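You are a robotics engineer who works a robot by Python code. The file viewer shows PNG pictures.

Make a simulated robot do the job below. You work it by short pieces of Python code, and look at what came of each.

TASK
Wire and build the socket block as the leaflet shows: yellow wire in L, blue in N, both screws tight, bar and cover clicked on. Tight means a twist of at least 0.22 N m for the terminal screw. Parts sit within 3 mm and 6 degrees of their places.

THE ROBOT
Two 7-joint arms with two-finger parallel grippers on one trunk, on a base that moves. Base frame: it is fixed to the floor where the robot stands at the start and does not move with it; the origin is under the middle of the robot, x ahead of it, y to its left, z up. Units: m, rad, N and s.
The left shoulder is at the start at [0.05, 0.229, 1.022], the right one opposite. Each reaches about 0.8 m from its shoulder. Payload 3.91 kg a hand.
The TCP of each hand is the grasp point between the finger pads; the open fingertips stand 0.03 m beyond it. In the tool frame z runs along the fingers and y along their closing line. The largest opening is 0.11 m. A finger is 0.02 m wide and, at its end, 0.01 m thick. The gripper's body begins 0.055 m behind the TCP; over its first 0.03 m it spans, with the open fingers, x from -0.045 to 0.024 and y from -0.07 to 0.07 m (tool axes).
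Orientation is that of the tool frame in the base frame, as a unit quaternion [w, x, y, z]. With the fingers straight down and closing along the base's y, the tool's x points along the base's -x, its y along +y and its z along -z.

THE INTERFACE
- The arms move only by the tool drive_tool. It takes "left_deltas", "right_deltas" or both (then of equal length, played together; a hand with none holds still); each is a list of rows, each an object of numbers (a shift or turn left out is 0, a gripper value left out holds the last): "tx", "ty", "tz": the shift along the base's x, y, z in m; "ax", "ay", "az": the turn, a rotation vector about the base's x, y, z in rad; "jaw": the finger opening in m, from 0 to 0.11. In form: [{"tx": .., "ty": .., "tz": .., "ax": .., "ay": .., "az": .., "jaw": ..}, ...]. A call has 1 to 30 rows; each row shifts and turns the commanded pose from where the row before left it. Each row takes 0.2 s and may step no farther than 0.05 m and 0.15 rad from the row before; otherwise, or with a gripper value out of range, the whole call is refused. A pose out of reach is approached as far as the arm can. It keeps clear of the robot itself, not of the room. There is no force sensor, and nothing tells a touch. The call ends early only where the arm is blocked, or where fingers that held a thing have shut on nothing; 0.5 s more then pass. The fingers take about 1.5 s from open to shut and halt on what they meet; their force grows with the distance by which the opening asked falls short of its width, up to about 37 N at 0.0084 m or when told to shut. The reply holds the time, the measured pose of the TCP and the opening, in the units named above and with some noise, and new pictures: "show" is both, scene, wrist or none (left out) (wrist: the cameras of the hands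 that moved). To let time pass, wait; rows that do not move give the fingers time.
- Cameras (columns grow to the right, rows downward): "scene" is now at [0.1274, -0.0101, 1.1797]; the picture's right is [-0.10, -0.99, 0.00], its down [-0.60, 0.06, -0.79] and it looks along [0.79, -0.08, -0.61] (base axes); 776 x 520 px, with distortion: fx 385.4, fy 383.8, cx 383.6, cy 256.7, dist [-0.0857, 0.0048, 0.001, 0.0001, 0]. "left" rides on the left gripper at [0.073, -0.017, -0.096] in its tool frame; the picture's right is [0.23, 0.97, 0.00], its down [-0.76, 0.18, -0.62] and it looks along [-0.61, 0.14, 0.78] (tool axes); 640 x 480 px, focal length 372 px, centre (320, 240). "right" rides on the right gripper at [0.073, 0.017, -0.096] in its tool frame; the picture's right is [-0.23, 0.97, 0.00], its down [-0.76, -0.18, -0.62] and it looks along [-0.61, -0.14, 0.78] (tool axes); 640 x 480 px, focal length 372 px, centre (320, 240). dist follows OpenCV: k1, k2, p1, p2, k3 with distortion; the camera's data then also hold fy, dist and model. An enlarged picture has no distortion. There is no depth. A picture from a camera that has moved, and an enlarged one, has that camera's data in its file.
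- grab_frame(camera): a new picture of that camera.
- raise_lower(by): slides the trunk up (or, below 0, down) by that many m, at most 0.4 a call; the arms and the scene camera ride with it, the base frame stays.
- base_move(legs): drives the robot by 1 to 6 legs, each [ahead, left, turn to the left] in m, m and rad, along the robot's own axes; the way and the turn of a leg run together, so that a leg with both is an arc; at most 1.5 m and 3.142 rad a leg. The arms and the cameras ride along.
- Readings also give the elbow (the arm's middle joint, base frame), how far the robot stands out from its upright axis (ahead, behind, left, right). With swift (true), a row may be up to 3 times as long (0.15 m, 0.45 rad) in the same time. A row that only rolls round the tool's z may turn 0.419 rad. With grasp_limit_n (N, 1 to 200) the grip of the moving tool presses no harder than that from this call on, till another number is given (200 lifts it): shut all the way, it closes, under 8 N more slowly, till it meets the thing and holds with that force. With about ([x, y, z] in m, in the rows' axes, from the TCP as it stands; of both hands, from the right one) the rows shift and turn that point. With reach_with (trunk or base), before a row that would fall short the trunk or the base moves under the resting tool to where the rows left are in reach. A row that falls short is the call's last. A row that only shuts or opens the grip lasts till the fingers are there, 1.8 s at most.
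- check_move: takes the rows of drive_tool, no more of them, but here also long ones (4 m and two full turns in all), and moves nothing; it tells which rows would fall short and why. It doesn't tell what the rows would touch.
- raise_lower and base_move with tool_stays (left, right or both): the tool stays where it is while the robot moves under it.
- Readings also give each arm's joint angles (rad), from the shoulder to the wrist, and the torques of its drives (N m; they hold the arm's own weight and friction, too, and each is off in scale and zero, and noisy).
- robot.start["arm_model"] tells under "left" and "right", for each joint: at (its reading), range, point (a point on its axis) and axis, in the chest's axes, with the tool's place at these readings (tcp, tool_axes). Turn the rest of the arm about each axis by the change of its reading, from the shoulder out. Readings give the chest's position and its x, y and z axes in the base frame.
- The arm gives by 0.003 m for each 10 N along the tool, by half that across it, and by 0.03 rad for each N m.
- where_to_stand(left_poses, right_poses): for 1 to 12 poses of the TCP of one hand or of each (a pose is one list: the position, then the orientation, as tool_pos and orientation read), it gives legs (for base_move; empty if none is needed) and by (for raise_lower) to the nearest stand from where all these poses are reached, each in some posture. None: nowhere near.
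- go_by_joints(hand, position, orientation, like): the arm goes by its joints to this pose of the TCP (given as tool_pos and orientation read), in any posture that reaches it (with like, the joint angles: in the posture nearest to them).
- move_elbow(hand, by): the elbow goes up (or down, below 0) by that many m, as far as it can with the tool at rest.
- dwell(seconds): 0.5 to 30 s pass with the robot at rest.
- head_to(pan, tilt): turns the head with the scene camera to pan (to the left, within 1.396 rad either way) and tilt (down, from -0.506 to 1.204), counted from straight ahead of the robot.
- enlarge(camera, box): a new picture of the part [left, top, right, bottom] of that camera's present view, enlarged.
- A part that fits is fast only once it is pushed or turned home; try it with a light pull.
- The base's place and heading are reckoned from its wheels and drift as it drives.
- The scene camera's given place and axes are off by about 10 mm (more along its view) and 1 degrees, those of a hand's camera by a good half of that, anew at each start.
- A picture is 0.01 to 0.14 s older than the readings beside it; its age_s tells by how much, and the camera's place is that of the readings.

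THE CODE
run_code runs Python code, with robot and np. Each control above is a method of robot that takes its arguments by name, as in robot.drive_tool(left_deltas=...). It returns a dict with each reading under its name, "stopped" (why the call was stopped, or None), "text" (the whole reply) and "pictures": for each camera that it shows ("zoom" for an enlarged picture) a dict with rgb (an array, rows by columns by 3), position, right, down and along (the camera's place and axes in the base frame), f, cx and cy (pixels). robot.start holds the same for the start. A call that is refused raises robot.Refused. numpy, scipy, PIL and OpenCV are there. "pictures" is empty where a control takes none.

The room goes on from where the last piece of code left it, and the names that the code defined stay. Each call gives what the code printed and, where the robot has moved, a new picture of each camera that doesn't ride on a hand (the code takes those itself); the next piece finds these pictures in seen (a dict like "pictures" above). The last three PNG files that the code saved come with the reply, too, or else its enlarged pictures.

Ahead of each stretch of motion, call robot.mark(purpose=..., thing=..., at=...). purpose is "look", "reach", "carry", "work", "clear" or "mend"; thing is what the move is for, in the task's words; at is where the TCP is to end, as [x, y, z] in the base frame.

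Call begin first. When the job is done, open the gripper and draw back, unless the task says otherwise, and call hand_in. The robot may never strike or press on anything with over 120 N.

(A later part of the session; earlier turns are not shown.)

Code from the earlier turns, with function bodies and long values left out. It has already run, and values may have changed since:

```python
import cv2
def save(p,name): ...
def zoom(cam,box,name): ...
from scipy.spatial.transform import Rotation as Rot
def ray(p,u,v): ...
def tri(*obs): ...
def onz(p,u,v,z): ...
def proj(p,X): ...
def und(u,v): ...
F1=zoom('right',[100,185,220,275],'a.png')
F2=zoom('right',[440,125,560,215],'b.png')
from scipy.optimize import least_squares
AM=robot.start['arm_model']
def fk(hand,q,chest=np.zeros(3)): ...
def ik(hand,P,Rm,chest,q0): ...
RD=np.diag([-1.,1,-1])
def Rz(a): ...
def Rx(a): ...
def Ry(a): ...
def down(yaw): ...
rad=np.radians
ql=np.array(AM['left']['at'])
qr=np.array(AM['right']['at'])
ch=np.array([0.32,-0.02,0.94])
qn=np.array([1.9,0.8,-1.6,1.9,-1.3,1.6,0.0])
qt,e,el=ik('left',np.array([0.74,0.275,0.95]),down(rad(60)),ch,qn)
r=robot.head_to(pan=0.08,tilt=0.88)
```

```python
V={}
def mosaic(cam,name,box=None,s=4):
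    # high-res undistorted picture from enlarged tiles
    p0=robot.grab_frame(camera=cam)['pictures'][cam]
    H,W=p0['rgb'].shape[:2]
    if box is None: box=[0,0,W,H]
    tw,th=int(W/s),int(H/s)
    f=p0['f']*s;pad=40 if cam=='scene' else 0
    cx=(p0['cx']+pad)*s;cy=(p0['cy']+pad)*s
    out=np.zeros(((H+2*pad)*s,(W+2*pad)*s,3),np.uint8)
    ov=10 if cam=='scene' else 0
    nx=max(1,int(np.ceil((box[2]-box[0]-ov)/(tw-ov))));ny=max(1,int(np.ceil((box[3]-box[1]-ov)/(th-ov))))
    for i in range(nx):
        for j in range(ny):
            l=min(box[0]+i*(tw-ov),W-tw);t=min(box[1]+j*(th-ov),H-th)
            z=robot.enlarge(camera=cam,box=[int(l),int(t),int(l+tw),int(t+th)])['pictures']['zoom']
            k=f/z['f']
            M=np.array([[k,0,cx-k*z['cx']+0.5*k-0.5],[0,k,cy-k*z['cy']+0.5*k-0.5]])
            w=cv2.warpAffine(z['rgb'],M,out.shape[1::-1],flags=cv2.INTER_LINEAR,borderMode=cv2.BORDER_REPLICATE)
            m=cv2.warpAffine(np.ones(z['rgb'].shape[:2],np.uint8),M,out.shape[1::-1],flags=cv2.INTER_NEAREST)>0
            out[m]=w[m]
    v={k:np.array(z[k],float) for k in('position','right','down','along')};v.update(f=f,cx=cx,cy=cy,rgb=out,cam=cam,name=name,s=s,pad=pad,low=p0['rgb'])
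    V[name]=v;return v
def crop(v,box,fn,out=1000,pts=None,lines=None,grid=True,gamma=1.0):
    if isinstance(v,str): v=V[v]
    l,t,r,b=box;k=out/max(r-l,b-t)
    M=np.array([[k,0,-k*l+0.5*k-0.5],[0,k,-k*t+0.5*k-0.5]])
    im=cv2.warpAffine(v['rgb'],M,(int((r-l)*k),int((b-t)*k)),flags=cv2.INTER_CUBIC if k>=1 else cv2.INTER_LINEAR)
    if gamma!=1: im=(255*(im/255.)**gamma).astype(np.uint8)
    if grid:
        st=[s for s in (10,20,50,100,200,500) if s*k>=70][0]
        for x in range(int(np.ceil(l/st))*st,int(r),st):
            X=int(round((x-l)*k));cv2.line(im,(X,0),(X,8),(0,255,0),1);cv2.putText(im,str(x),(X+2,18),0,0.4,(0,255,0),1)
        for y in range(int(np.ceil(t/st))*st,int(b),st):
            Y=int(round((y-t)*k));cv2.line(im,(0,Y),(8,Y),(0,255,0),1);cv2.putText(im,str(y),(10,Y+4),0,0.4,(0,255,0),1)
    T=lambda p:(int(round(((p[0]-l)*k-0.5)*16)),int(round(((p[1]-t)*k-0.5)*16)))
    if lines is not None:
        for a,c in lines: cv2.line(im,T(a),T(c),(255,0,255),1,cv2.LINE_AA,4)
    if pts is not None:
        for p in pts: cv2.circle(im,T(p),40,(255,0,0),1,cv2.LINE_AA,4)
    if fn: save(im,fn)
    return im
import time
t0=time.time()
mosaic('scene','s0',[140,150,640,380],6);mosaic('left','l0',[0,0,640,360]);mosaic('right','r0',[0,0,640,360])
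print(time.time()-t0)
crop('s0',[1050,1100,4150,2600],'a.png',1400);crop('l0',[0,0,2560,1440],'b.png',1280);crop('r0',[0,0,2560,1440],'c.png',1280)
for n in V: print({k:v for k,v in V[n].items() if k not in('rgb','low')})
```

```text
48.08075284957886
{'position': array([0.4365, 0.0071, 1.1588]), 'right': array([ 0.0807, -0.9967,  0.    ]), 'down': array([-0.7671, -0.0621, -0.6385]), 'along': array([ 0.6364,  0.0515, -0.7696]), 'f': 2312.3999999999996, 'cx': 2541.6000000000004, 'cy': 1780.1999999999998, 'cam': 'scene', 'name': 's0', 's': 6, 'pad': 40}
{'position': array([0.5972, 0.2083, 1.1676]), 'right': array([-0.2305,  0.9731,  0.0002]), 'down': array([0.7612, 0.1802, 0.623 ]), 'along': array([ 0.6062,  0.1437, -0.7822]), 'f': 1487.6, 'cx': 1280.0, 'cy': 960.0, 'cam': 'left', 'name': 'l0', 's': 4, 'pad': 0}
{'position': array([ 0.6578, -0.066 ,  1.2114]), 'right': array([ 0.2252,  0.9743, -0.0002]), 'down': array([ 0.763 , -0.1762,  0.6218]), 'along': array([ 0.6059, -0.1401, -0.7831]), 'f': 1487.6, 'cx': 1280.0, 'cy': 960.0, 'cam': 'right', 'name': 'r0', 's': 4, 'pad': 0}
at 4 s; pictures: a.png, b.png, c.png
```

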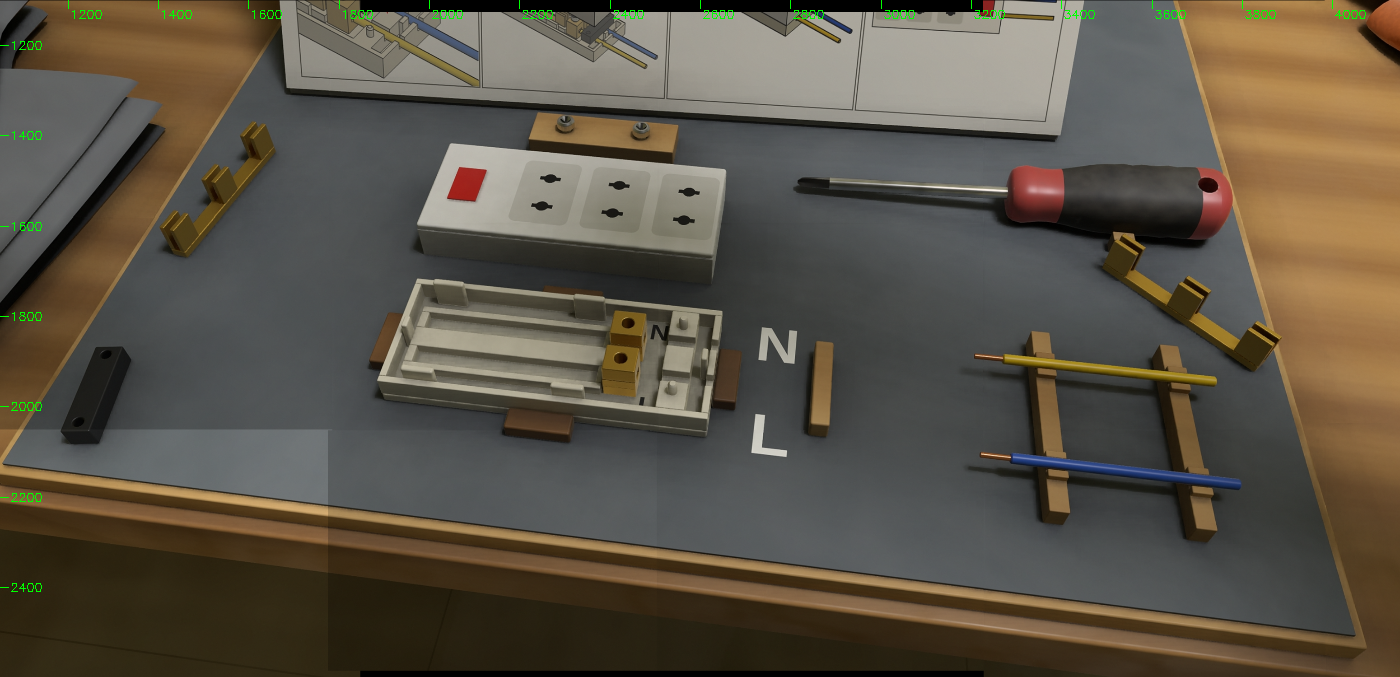

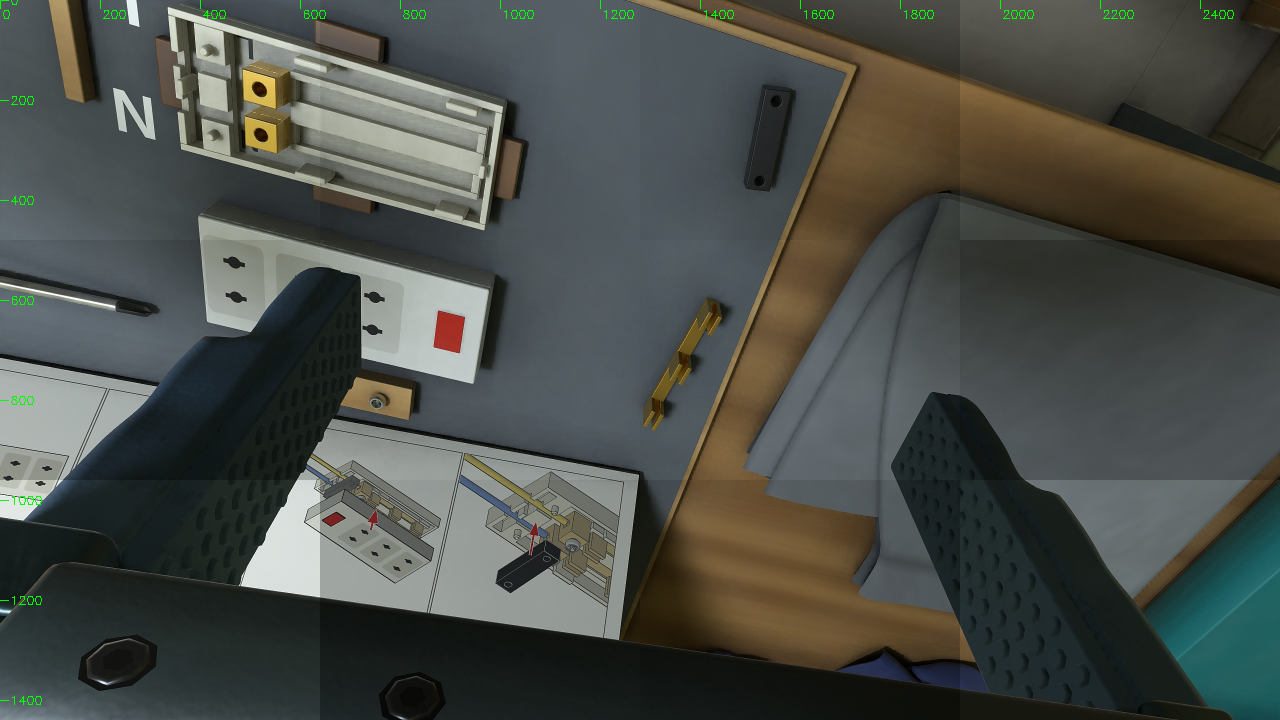

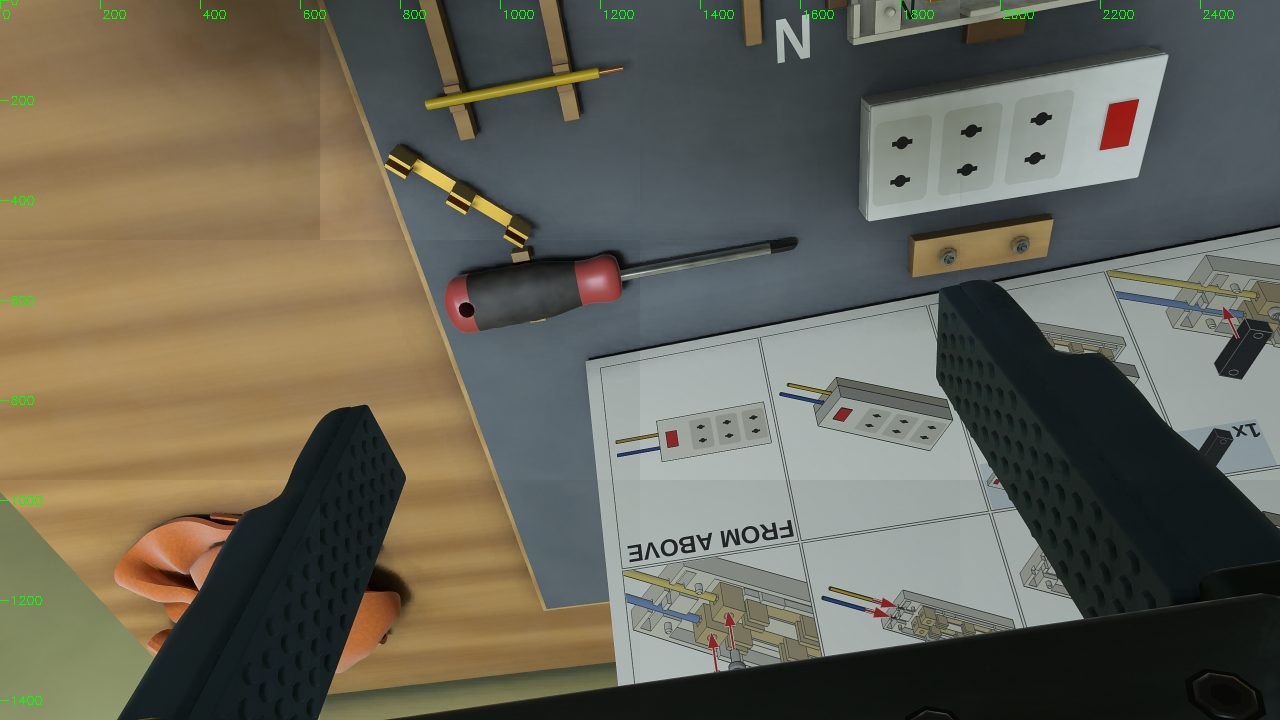

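```python
zoom('scene',[430,0,575,97],'a.png')
crop('s0',[1850,1680,2750,2100],'b.png',1350);crop('l0',[280,0,1080,480],'c.png',1200)
```

```text
at 4 s; pictures: a.png, b.png, c.png
```

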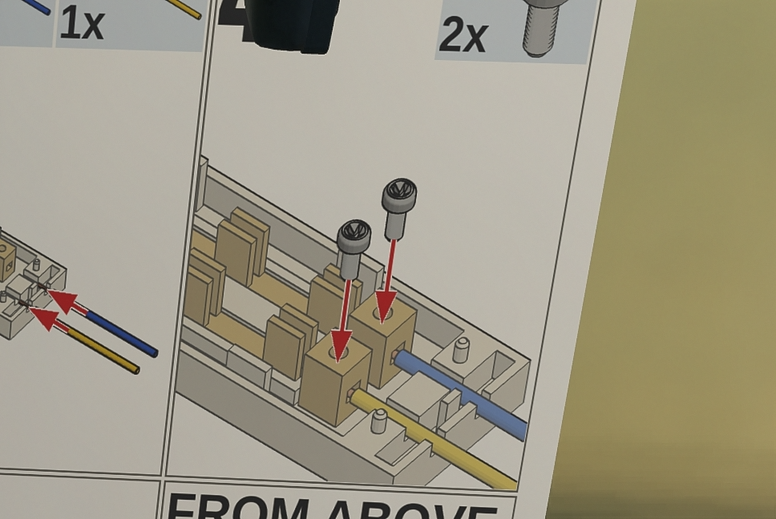

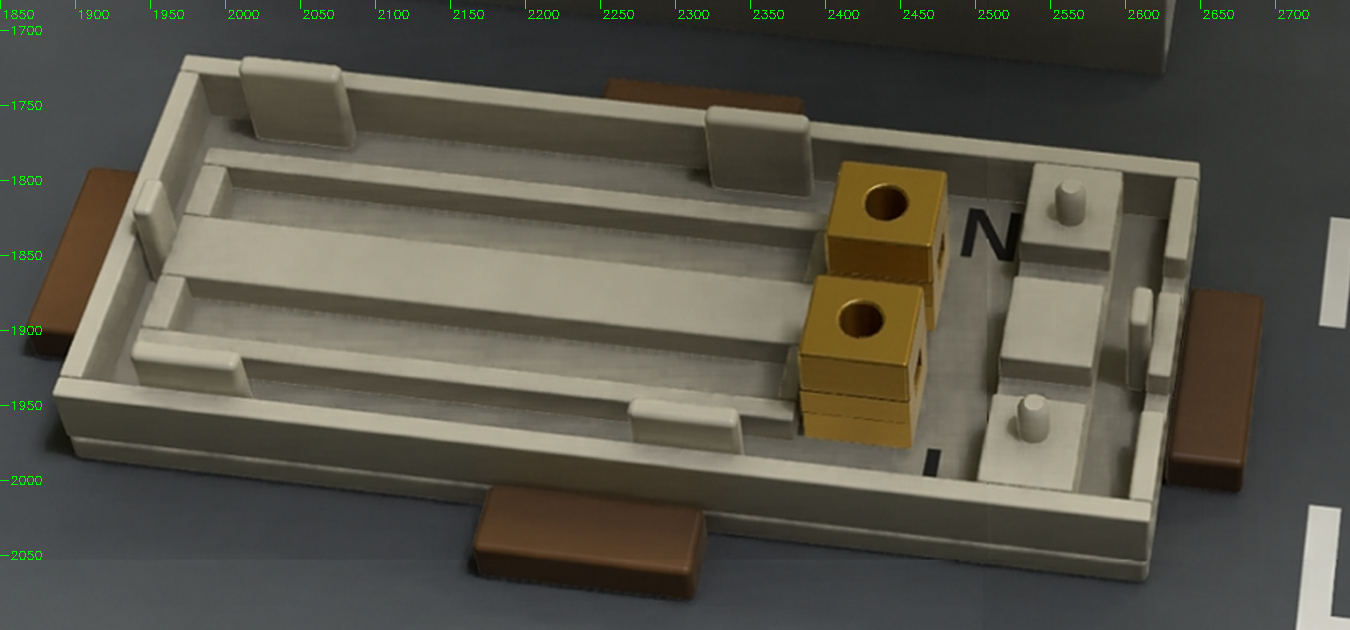

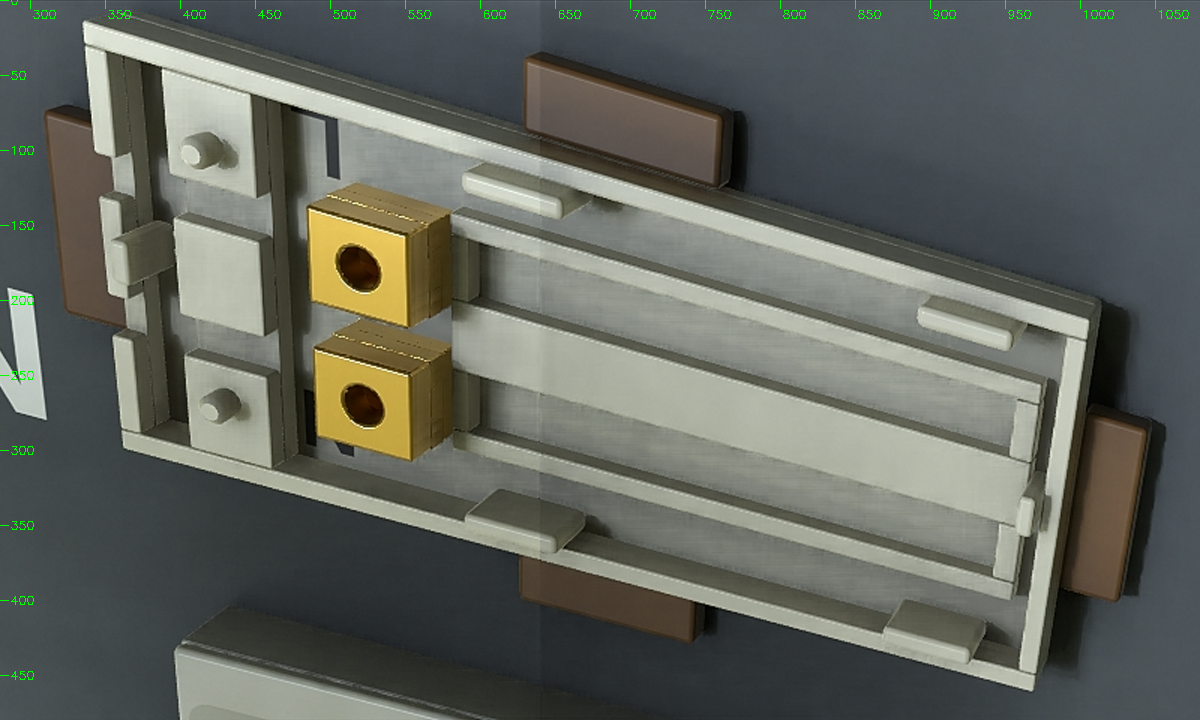

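```python
for i in range(4):
    r=robot.dwell(seconds=0.5)
    p=robot.grab_frame(camera='left');q=robot.grab_frame(camera='right');s=robot.grab_frame(camera='scene')
    print(r['t'],r['left_tool_pos'],r['left_orientation'],p['pictures']['left']['position'],p['pictures']['left']['right'],p['pictures']['left']['along'],r['left_joint torques'])
    print('   ',r['right_tool_pos'],r['right_orientation'],q['pictures']['right']['position'],q['pictures']['right']['right'],q['pictures']['right']['along'],r['right_joint torques'])
    print('   ',s['pictures']['scene']['position'],s['pictures']['scene']['along'],r['chest position'],r['robot x, y, heading'])
print(p.keys(),p['text'])
last=r
```

```text
4.1 [0.6702, 0.2273, 1.0723] [0.0, -0.001, 1.0, 0.0] [0.5972 0.2083 1.1676] [-0.2304  0.9731  0.0003] [ 0.6062  0.1437 -0.7822] [6.69, 4.65, 3.43, -3.99, 0.02, -0.03, 0.1]
    [0.73, -0.0823, 1.1154] [0.0, -0.001, 1.0, 0.0] [ 0.6578 -0.066   1.2114] [ 0.2252  0.9743 -0.0002] [ 0.6059 -0.1402 -0.7831] [11.32, -0.05, 6.31, -3.07, -0.04, -0.01, 0.09]
    [0.4364 0.0071 1.1588] [ 0.6363  0.0516 -0.7697] [0.3196, -0.0004, 1.0226] [0.3221, -0.0005, 0.001]
4.6 [0.6702, 0.2273, 1.0723] [0.0, -0.001, 1.0, 0.0] [0.5972 0.2082 1.1676] [-0.2304  0.9731  0.0003] [ 0.6062  0.1438 -0.7822] [6.69, 4.56, 3.83, -4.19, -0.01, -0.07, 0.03]
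    [0.73, -0.0822, 1.1154] [0.0, -0.001, 1.0, 0.0] [ 0.6578 -0.066   1.2114] [ 0.2251  0.9743 -0.0003] [ 0.6059 -0.1402 -0.7831] [11.23, -0.02, 6.29, -2.99, -0.06, -0.01, 0.05]
    [0.4364 0.0071 1.1588] [ 0.6363  0.0516 -0.7697] [0.3196, -0.0004, 1.0226] [0.3221, -0.0005, 0.001]
5.1 [0.6702, 0.2273, 1.0723] [0.0, -0.001, 1.0, 0.0] [0.5972 0.2082 1.1676] [-0.2304  0.9731  0.0003] [ 0.6062  0.1438 -0.7822] [6.94, 4.28, 3.54, -3.97, -0.02, -0.01, 0.08]
    [0.73, -0.0822, 1.1154] [0.0, -0.001, 1.0, 0.0] [ 0.6578 -0.066   1.2114] [ 0.2251  0.9743 -0.0003] [ 0.6059 -0.1402 -0.7831] [11.4, 0.13, 6.38, -2.92, -0.02, -0.04, 0.05]
    [0.4364 0.0071 1.1588] [ 0.6363  0.0516 -0.7697] [0.3196, -0.0004, 1.0226] [0.3221, -0.0005, 0.001]
5.6 [0.6702, 0.2273, 1.0723] [0.0, -0.001, 1.0, 0.0] [0.5972 0.2082 1.1676] [-0.2304  0.9731  0.0003] [ 0.6062  0.1438 -0.7822] [6.48, 4.2, 3.69, -3.94, -0.03, -0.05, 0.04]
    [0.73, -0.0822, 1.1154] [0.0, -0.001, 1.0, 0.0] [ 0.6578 -0.066   1.2114] [ 0.2251  0.9743 -0.0003] [ 0.6059 -0.1401 -0.7831] [11.25, 0.02, 6.27, -2.99, -0.06, -0.01, 0.08]
    [0.4365 0.0071 1.1588] [ 0.6363  0.0516 -0.7697] [0.3196, -0.0004, 1.0226] [0.3221, -0.0005, 0.001]
dict_keys(['stopped', 'text', 'taken', 'pictures']) taken
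at 6 s; pictures: scene
```

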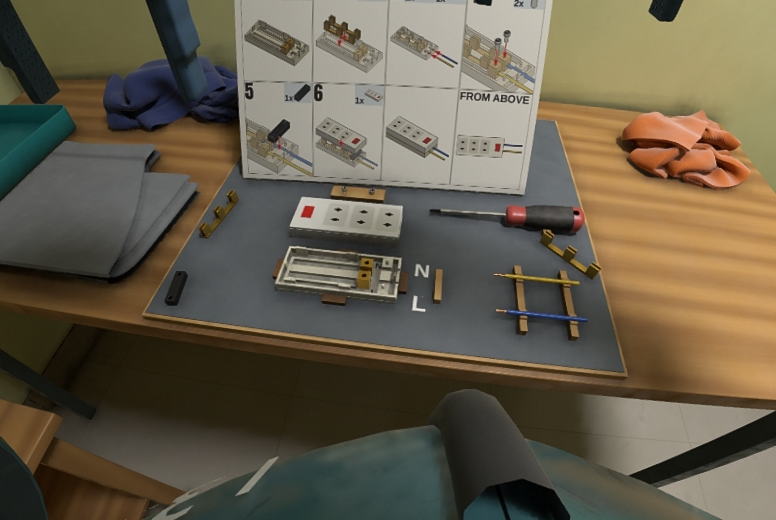

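```python
from scipy import ndimage as ndi
OB={}
def blob(v,u,w,rad_,kind='dark'):
    if isinstance(v,str): v=V[v]
    for it in range(2):
        l,t=max(0,int(u-rad_)),max(0,int(w-rad_))
        a=v['rgb'][t:int(w+rad_),l:int(u+rad_)].astype(float)
        if kind=='dark': g=-a.mean(2)
        elif kind=='hole': g=-a[...,1]
        elif kind=='white': g=a.min(2)
        elif kind=='red': g=-a[...,1]
        g=ndi.gaussian_filter(g,0.8)
        hi=np.percentile(g,95);lo=np.median(g)
        m=g>(hi+lo)/2
        lab,n=ndi.label(m);best=None
        for i in range(1,n+1):
            mm=lab==i
            if mm.sum()<rad_**2*0.08: continue
            if kind!='white': mm=ndi.binary_fill_holes(mm)
            ys,xs=np.nonzero(mm)
            if kind=='hole':
                h=cv2.convexHull(np.c_[xs,ys].astype(np.int32));mm=cv2.fillConvexPoly(np.zeros(m.shape,np.uint8),h,1)>0;ys,xs=np.nonzero(mm)
            c=(xs.mean()+l+0.5,ys.mean()+t+0.5);d=np.hypot(c[0]-u,c[1]-w)
            edge=mm[0].any() or mm[-1].any() or mm[:,0].any() or mm[:,-1].any()
            if best is None or d<best[0]: best=(d,c,edge,mm.sum())
        if best is None: return None
        u,w=best[1]
    return None if best[2] else (u,w)
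def addb(vn,name,u,w,rad_,kind):
    c=blob(vn,u,w,rad_,kind)
    if c is None: print('no blob',vn,name);return
    OB.setdefault(vn,{})[name]=(c[0],c[1],0.8)
def addm(vn,box,out,d,sig=1.5):
    k=out/max(box[2]-box[0],box[3]-box[1])
    for n,(u,w) in d.items(): OB.setdefault(vn,{})[n]=(box[0]+u/k,box[1]+w/k,sig)
k=3100/1400
for n,(u,w,rr,kd) in dict(hL=(620,358,26,'hole'),hN=(628,322,24,'hole'),c1f=(550,178,40,'dark'),c1n=(541,205,40,'dark'),c2f=(619,185,40,'dark'),c2n=(612,212,40,'dark'),c3f=(689,192,40,'dark'),c3n=(684,220,40,'dark'),red=(467,184,62,'red'),N=(778,345,65,'white'),L=(765,441,70,'white')).items():
    addb('s0',n,1050+u*k,1100+w*k,rr,kd)
for n,(u,w,rr,kd) in dict(hL=(260,89,26,'hole'),hN=(261,135,26,'hole'),c1f=(372,329,30,'dark'),c1n=(374,297,30,'dark'),c3f=(236,297,34,'dark'),c3n=(234,262,36,'dark'),red=(449,331,56,'red'),N=(135,114,65,'white')).items():
    addb('l0',n,u*2,w*2,rr,kd)
for n,(u,w,rr,kd) in dict(c1f=(1034,158,34,'dark'),c1n=(1041,118,34,'dark'),c2f=(967,169,34,'dark'),c2n=(971,130,34,'dark'),c3f=(900,181,34,'dark'),c3n=(902,142,34,'dark'),red=(1119,124,66,'red'),N=(792,39,62,'white')).items():
    addb('r0',n,u*2,w*2,rr,kd)
# base corners: n=near f=far, l=left(+y) r=right(-y)
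addm('s0',[1850,1680,2750,2100],1350,dict(Bfl=(184,56),Bfr=(1199,163),Bnr=(1150,521),Bnl=(53,393),Bnlb=(76,456),pinN=(1070,187),pinL=(1033,403),chNfl=(231,168),chLfl=(191,279),tLnl=(800,354),tLnr=(912,366),tLfl=(815,276),tLfr=(923,286),tNfl=(841,162),tNfr=(947,172),tNnl=(826,235),tNnr=(936,246)))
addm('l0',[280,0,1080,480],1200,dict(Bfl=(1033,690),Bfr=(123,447),Bnr=(83,21),Bnl=(1089,320),Bnlb=(1101,300),pinN=(212,409),pinL=(194,154),chNfl=(994,579),chLfl=(1009,456),tLnl=(411,233),tLnr=(306,205),tLfl=(409,328),tLfr=(311,299),tNfl=(412,461),tNfr=(318,435),tNnl=(413,372),tNnr=(314,346)))
crop('r0',[1450,0,2400,600],'a.png',1425,pts=[o[:2] for o in OB['r0'].values()])
crop('s0',[1930,1300,2930,1760],'b.png',1500,pts=[o[:2] for o in OB['s0'].values()])
crop('l0',[100,380,1100,880],'c.png',1500,pts=[o[:2] for o in OB['l0'].values()])
```

```text
at 6 s; pictures: a.png, b.png, c.png
```

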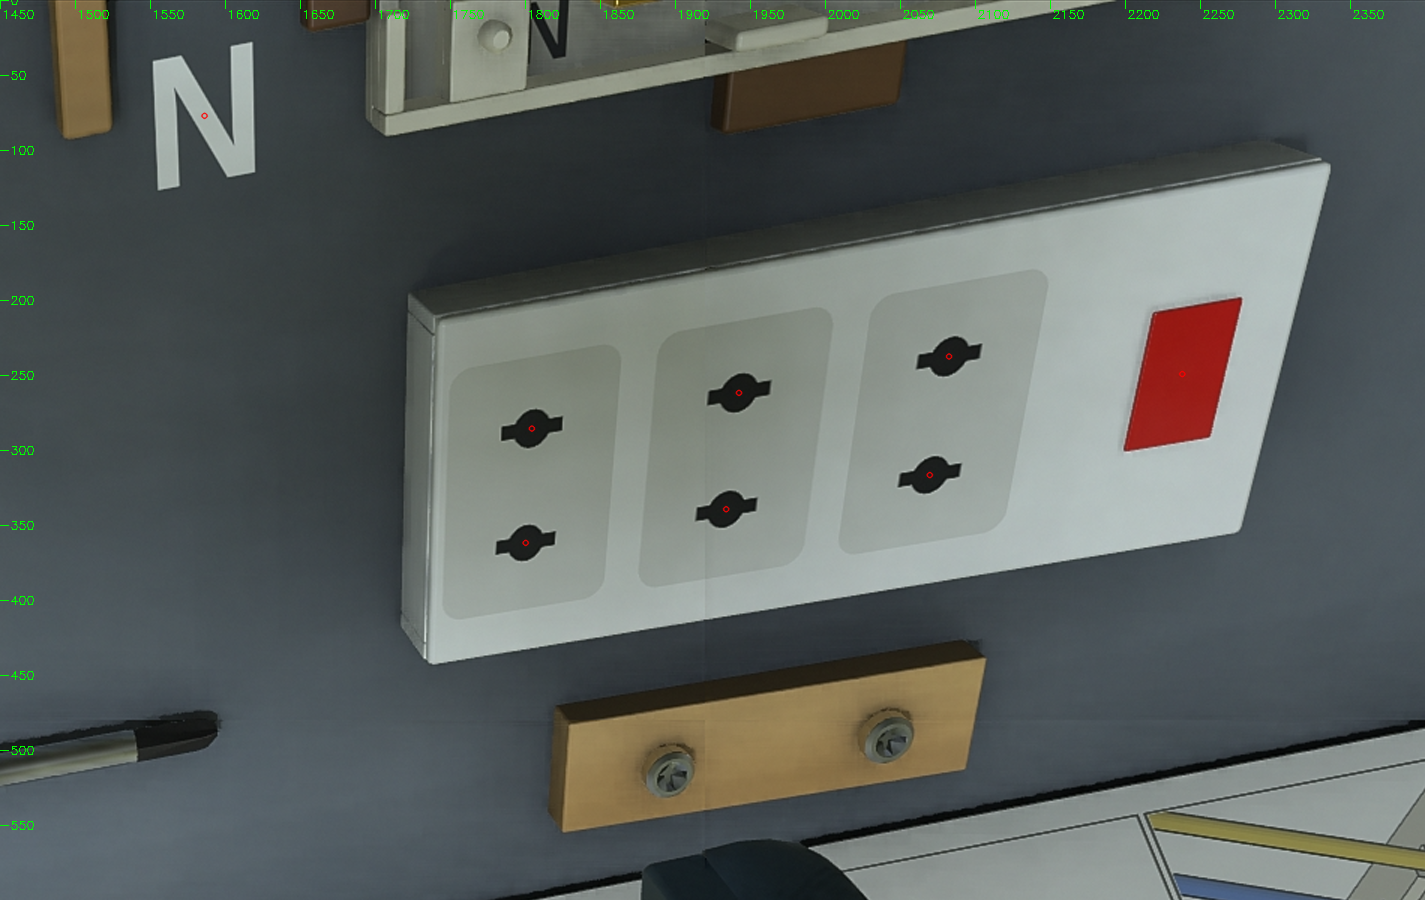

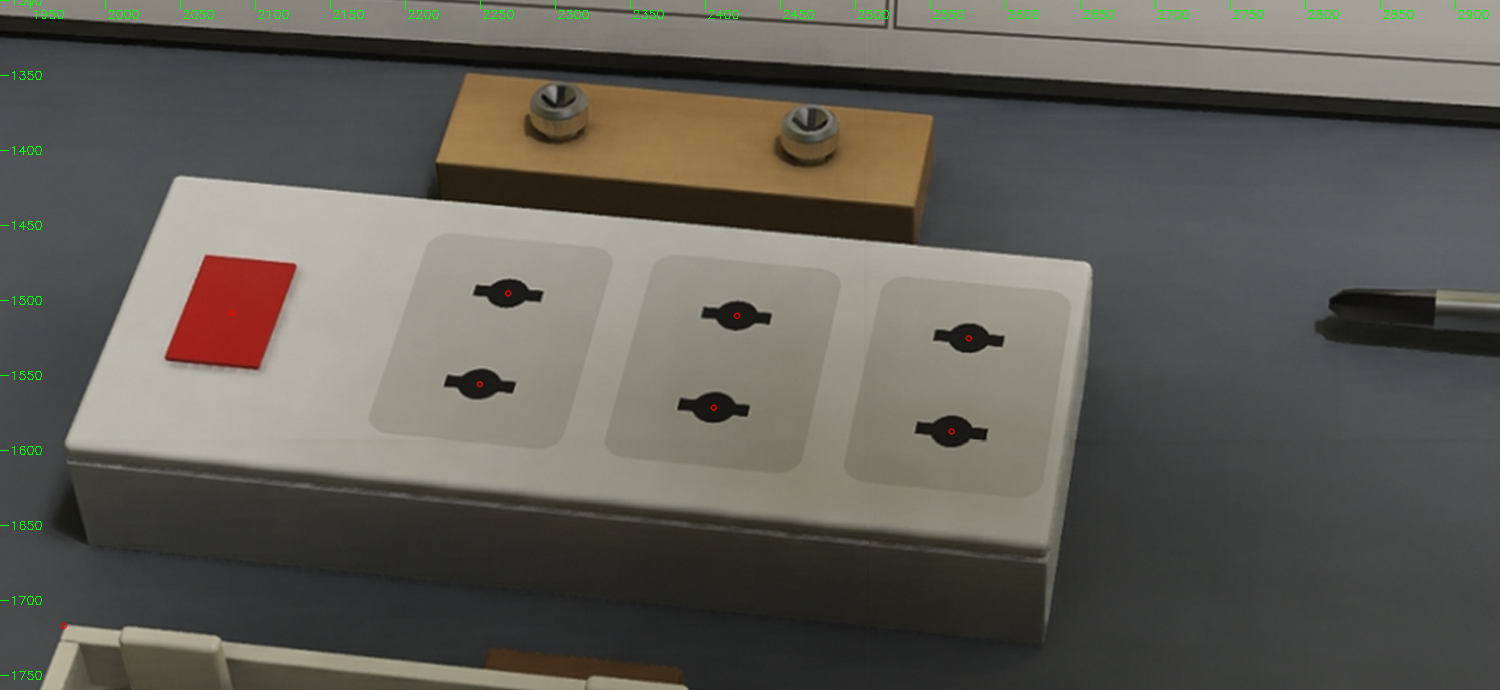

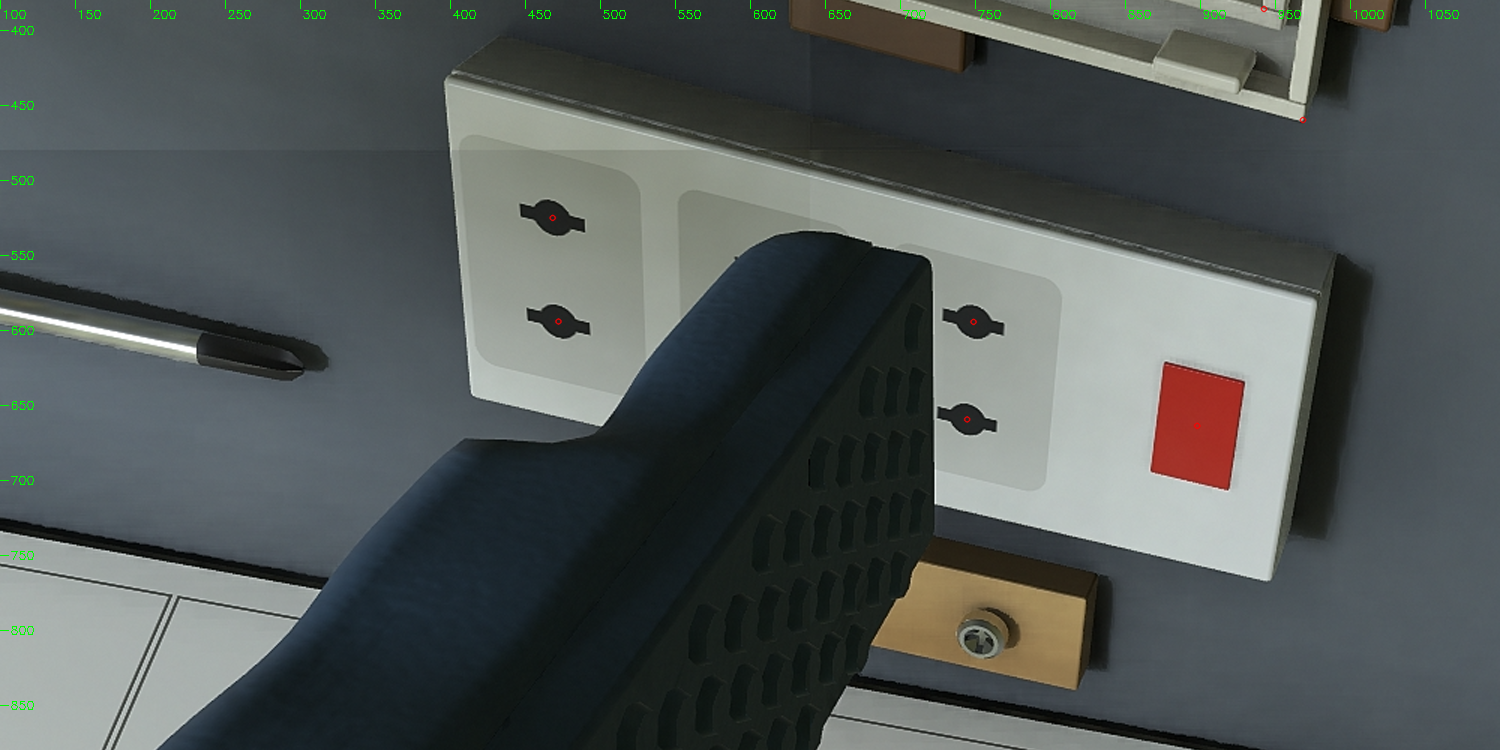

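```python
def hcat(*ims):
    h=max(i.shape[0] for i in ims)
    return np.concatenate([np.pad(i,((0,h-i.shape[0]),(0,0),(0,0))) for i in ims],1)
save(hcat(crop('s0',[1370,1350,1720,1700],None,700),crop('l0',[1200,550,1550,900],None,700)),'a.png')
save(hcat(crop('s0',[1020,1850,1370,2200],None,700),crop('l0',[1420,70,1770,420],None,700)),'b.png')
save(hcat(crop('s0',[3450,1540,3916,2006],None,699),crop('r0',[750,230,1100,580],None,700)),'c.png')
```

```text
at 6 s; pictures: a.png, b.png, c.png
```

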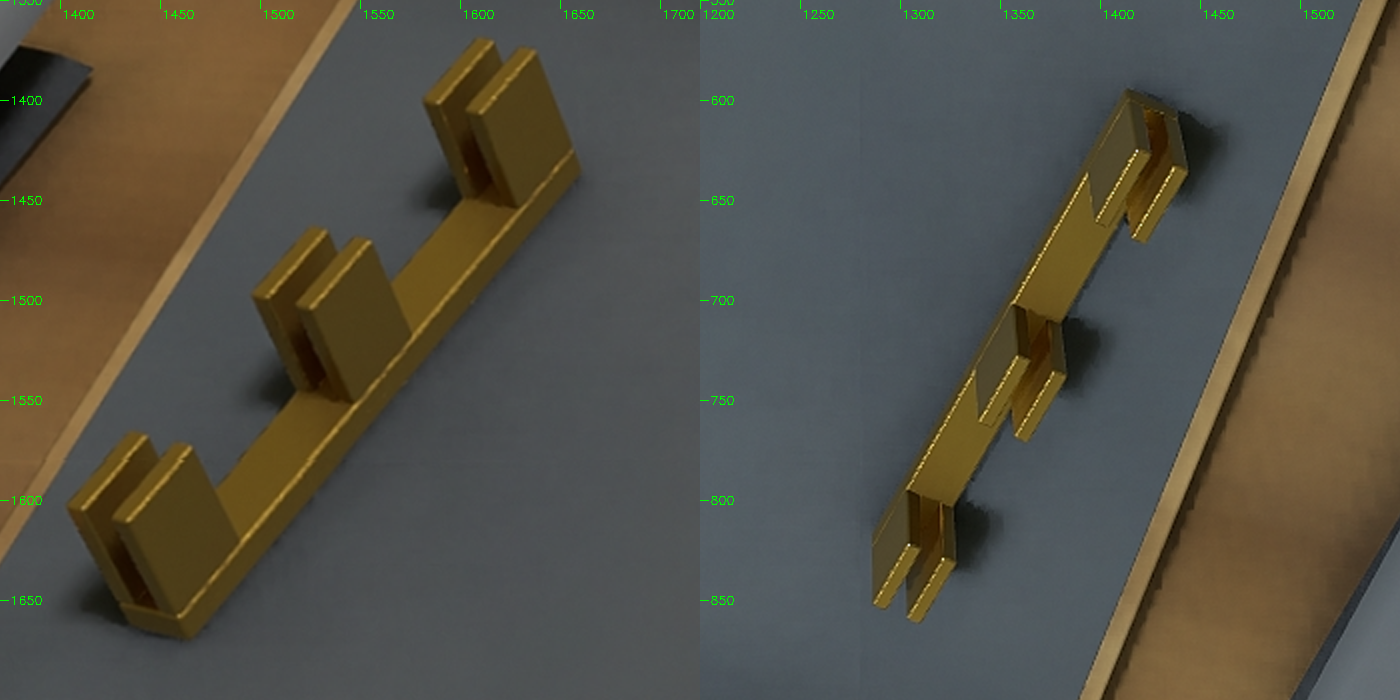

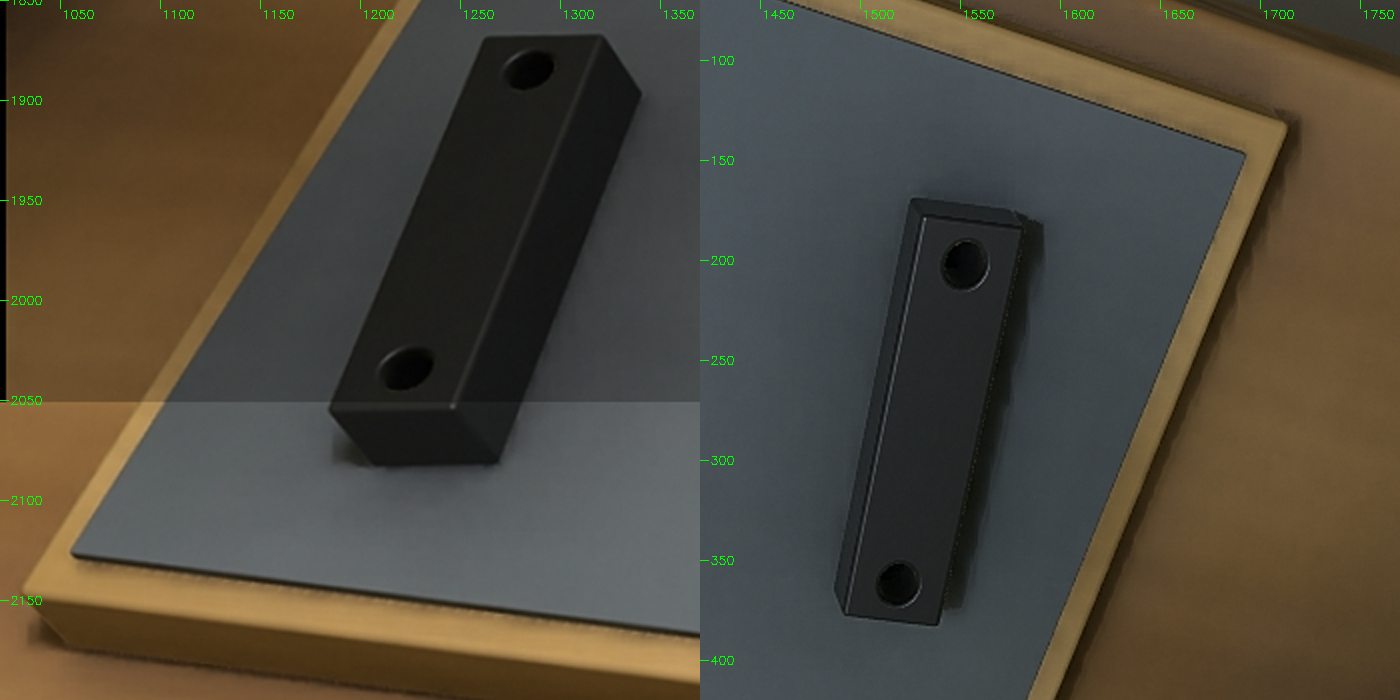

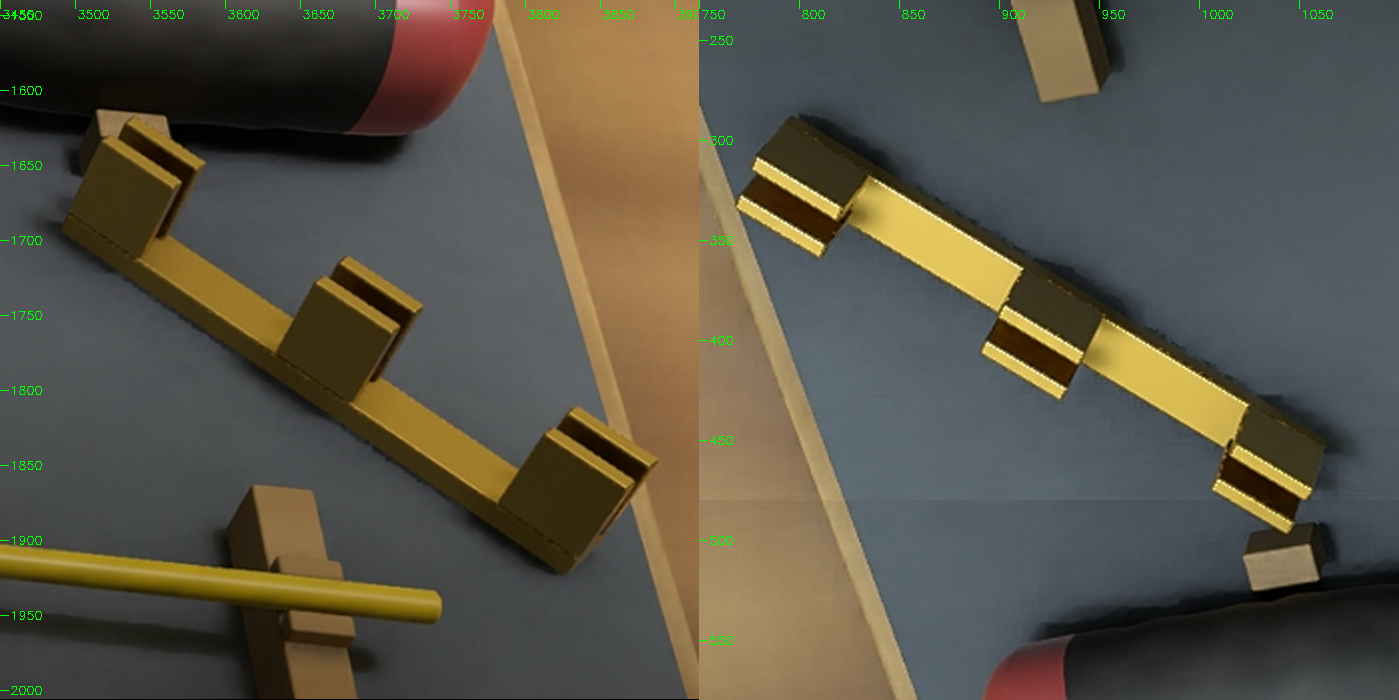

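```python
addm('s0',[1370,1350,1720,1700],700,dict(SL0ln=(74,508),SL0lf=(140,434),SL0rn=(121,519),SL0rf=(184,445),SL1ln=(260,294),SL1lf=(318,229),SL1rn=(303,304),SL1rf=(362,239),SL2ln=(430,101),SL2lf=(484,40),SL2rn=(473,110),SL2rf=(526,48),SLb=(191,640)))
addm('l0',[1200,550,1550,900],700,dict(SL0rn=(443,151),SL0rf=(402,223),SL0ln=(480,169),SL0lf=(438,240),SL1rn=(323,356),SL1rf=(285,423),SL1ln=(359,373),SL1lf=(320,438),SL2rn=(213,545),SL2rf=(180,605),SL2ln=(248,560),SL2lf=(213,620),SLb=(428,89)))
addm('s0',[1020,1850,1370,2200],700,dict(barHn=(406,368),barHf=(529,70),barTnr=(454,407),barTnl=(330,409),barTfr=(601,35),barTfl=(483,38),barBnr=(498,462),matNL=(71,552)))
addm('l0',[1420,70,1770,420],700,dict(barHn=(265,264),barHf=(199,584),barTnr=(224,216),barTnl=(322,227),barTfr=(146,614),barTfl=(239,625),barBnr=(211,198),matNL=(545,154)))
addm('s0',[3450,1540,3916,2006],699,dict(SR0nl=(108,137),SR0nr=(178,182),SR0fl=(131,119),SR0fr=(202,163),SR1nl=(322,278),SR1nr=(396,327),SR1fl=(344,259),SR1fr=(420,307),SR2nl=(551,430),SR2nr=(631,483),SR2fl=(573,410),SR2fr=(654,462),SRbr=(568,574),SRbl=(61,231)))
addm('r0',[750,230,1100,580],700,dict(SR0nl=(610,493),SR0nr=(534,449),SR0fl=(592,527),SR0fr=(516,484),SR1nl=(381,359),SR1nr=(301,311),SR1fl=(364,394),SR1fr=(284,347),SR2nl=(141,214),SR2nr=(56,163),SR2fl=(124,251),SR2fr=(39,201),SRbr=(94,116),SRbl=(626,440)))
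addm('r0',[1450,0,2400,600],1425,dict(Bfr=(386,135),pinN=(496,39),scL=(888,742),scR=(669,776),Hnl=(985,657),Hnr=(568,724),Hfl=(966,768),Hfr=(563,832),sdtip=(217,731)))
addm('s0',[1930,1300,2930,1760],1500,dict(scL=(557,98),scR=(809,119),Hnl=(436,161),Hnr=(914,207),Hfl=(467,73),Hfr=(933,116),sdtip=(1329,303)))
addm('l0',[100,380,1100,880],1500,dict(scL=(980,639),Hnl=(1087,598),Hfl=(1077,689),sdtip=(303,371)))
def orth(M):
    u,_,w=np.linalg.svd(M);return u@w
def mount0(h):
    s=1 if h=='right' else -1
    az=np.arctan2(0.017,0.073);c,sn=np.cos(az),np.sin(az)*s;se=0.6228;ce=np.sqrt(1-se*se)
    return np.array([0.073,0.017*s,-0.096]),np.array([[-sn,c,0],[-ce*c,-ce*sn,-se],[-se*c,-se*sn,ce]]).T
nrm=lambda p,u,v:((u-p['cx'])/p['f'],(v-p['cy'])/p['f'])
FO={'right':[([0.01,-0.055,0.03],nrm(F1,446,92)),([-0.01,-0.055,0.03],nrm(F1,550,289)),([0.01,0.055,0.03],nrm(F2,158,103)),([-0.01,0.055,0.03],nrm(F2,149,335))],
    'left':[([0.01,-0.055,0.03],nrm(V['l0'],100+932/1.5,380+258/1.5)),([-0.01,-0.055,0.03],nrm(V['l0'],100+934/1.5,380+535/1.5)),([0.01,0.055,0.03],nrm(V['l0'],1866,786)),([-0.01,0.055,0.03],nrm(V['l0'],1782,932))]}
for h in FO:
    t,R=mount0(h)
    for P,n in FO[h]:
        d=R@np.r_[n,1];print(h,P,(t+d*(P[1]-t[1])/d[1]),(t+d*(0.03-t[2])/d[2]))
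```

```text
right [0.01, -0.055, 0.03] [ 0.0061 -0.055   0.0307] [ 0.0065 -0.0546  0.03  ]
right [-0.01, -0.055, 0.03] [-0.013  -0.055   0.0303] [-0.0128 -0.0549  0.03  ]
right [0.01, 0.055, 0.03] [0.0086 0.055  0.0249] [0.0059 0.0566 0.03  ]
right [-0.01, 0.055, 0.03] [-0.0097  0.055   0.0259] [-0.0125  0.0563  0.03  ]
left [0.01, -0.055, 0.03] [ 0.0058 -0.055   0.0366] [ 0.0092 -0.0531  0.03  ]
left [-0.01, -0.055, 0.03] [-0.0146 -0.055   0.037 ] [-0.01  -0.053  0.03 ]
left [0.01, 0.055, 0.03] [0.0119 0.055  0.0261] [0.0099 0.0573 0.03  ]
left [-0.01, 0.055, 0.03] [-0.0066  0.055   0.0265] [-0.0088  0.057   0.03  ]
at 6 s; pictures: none, as the robot has not moved
```

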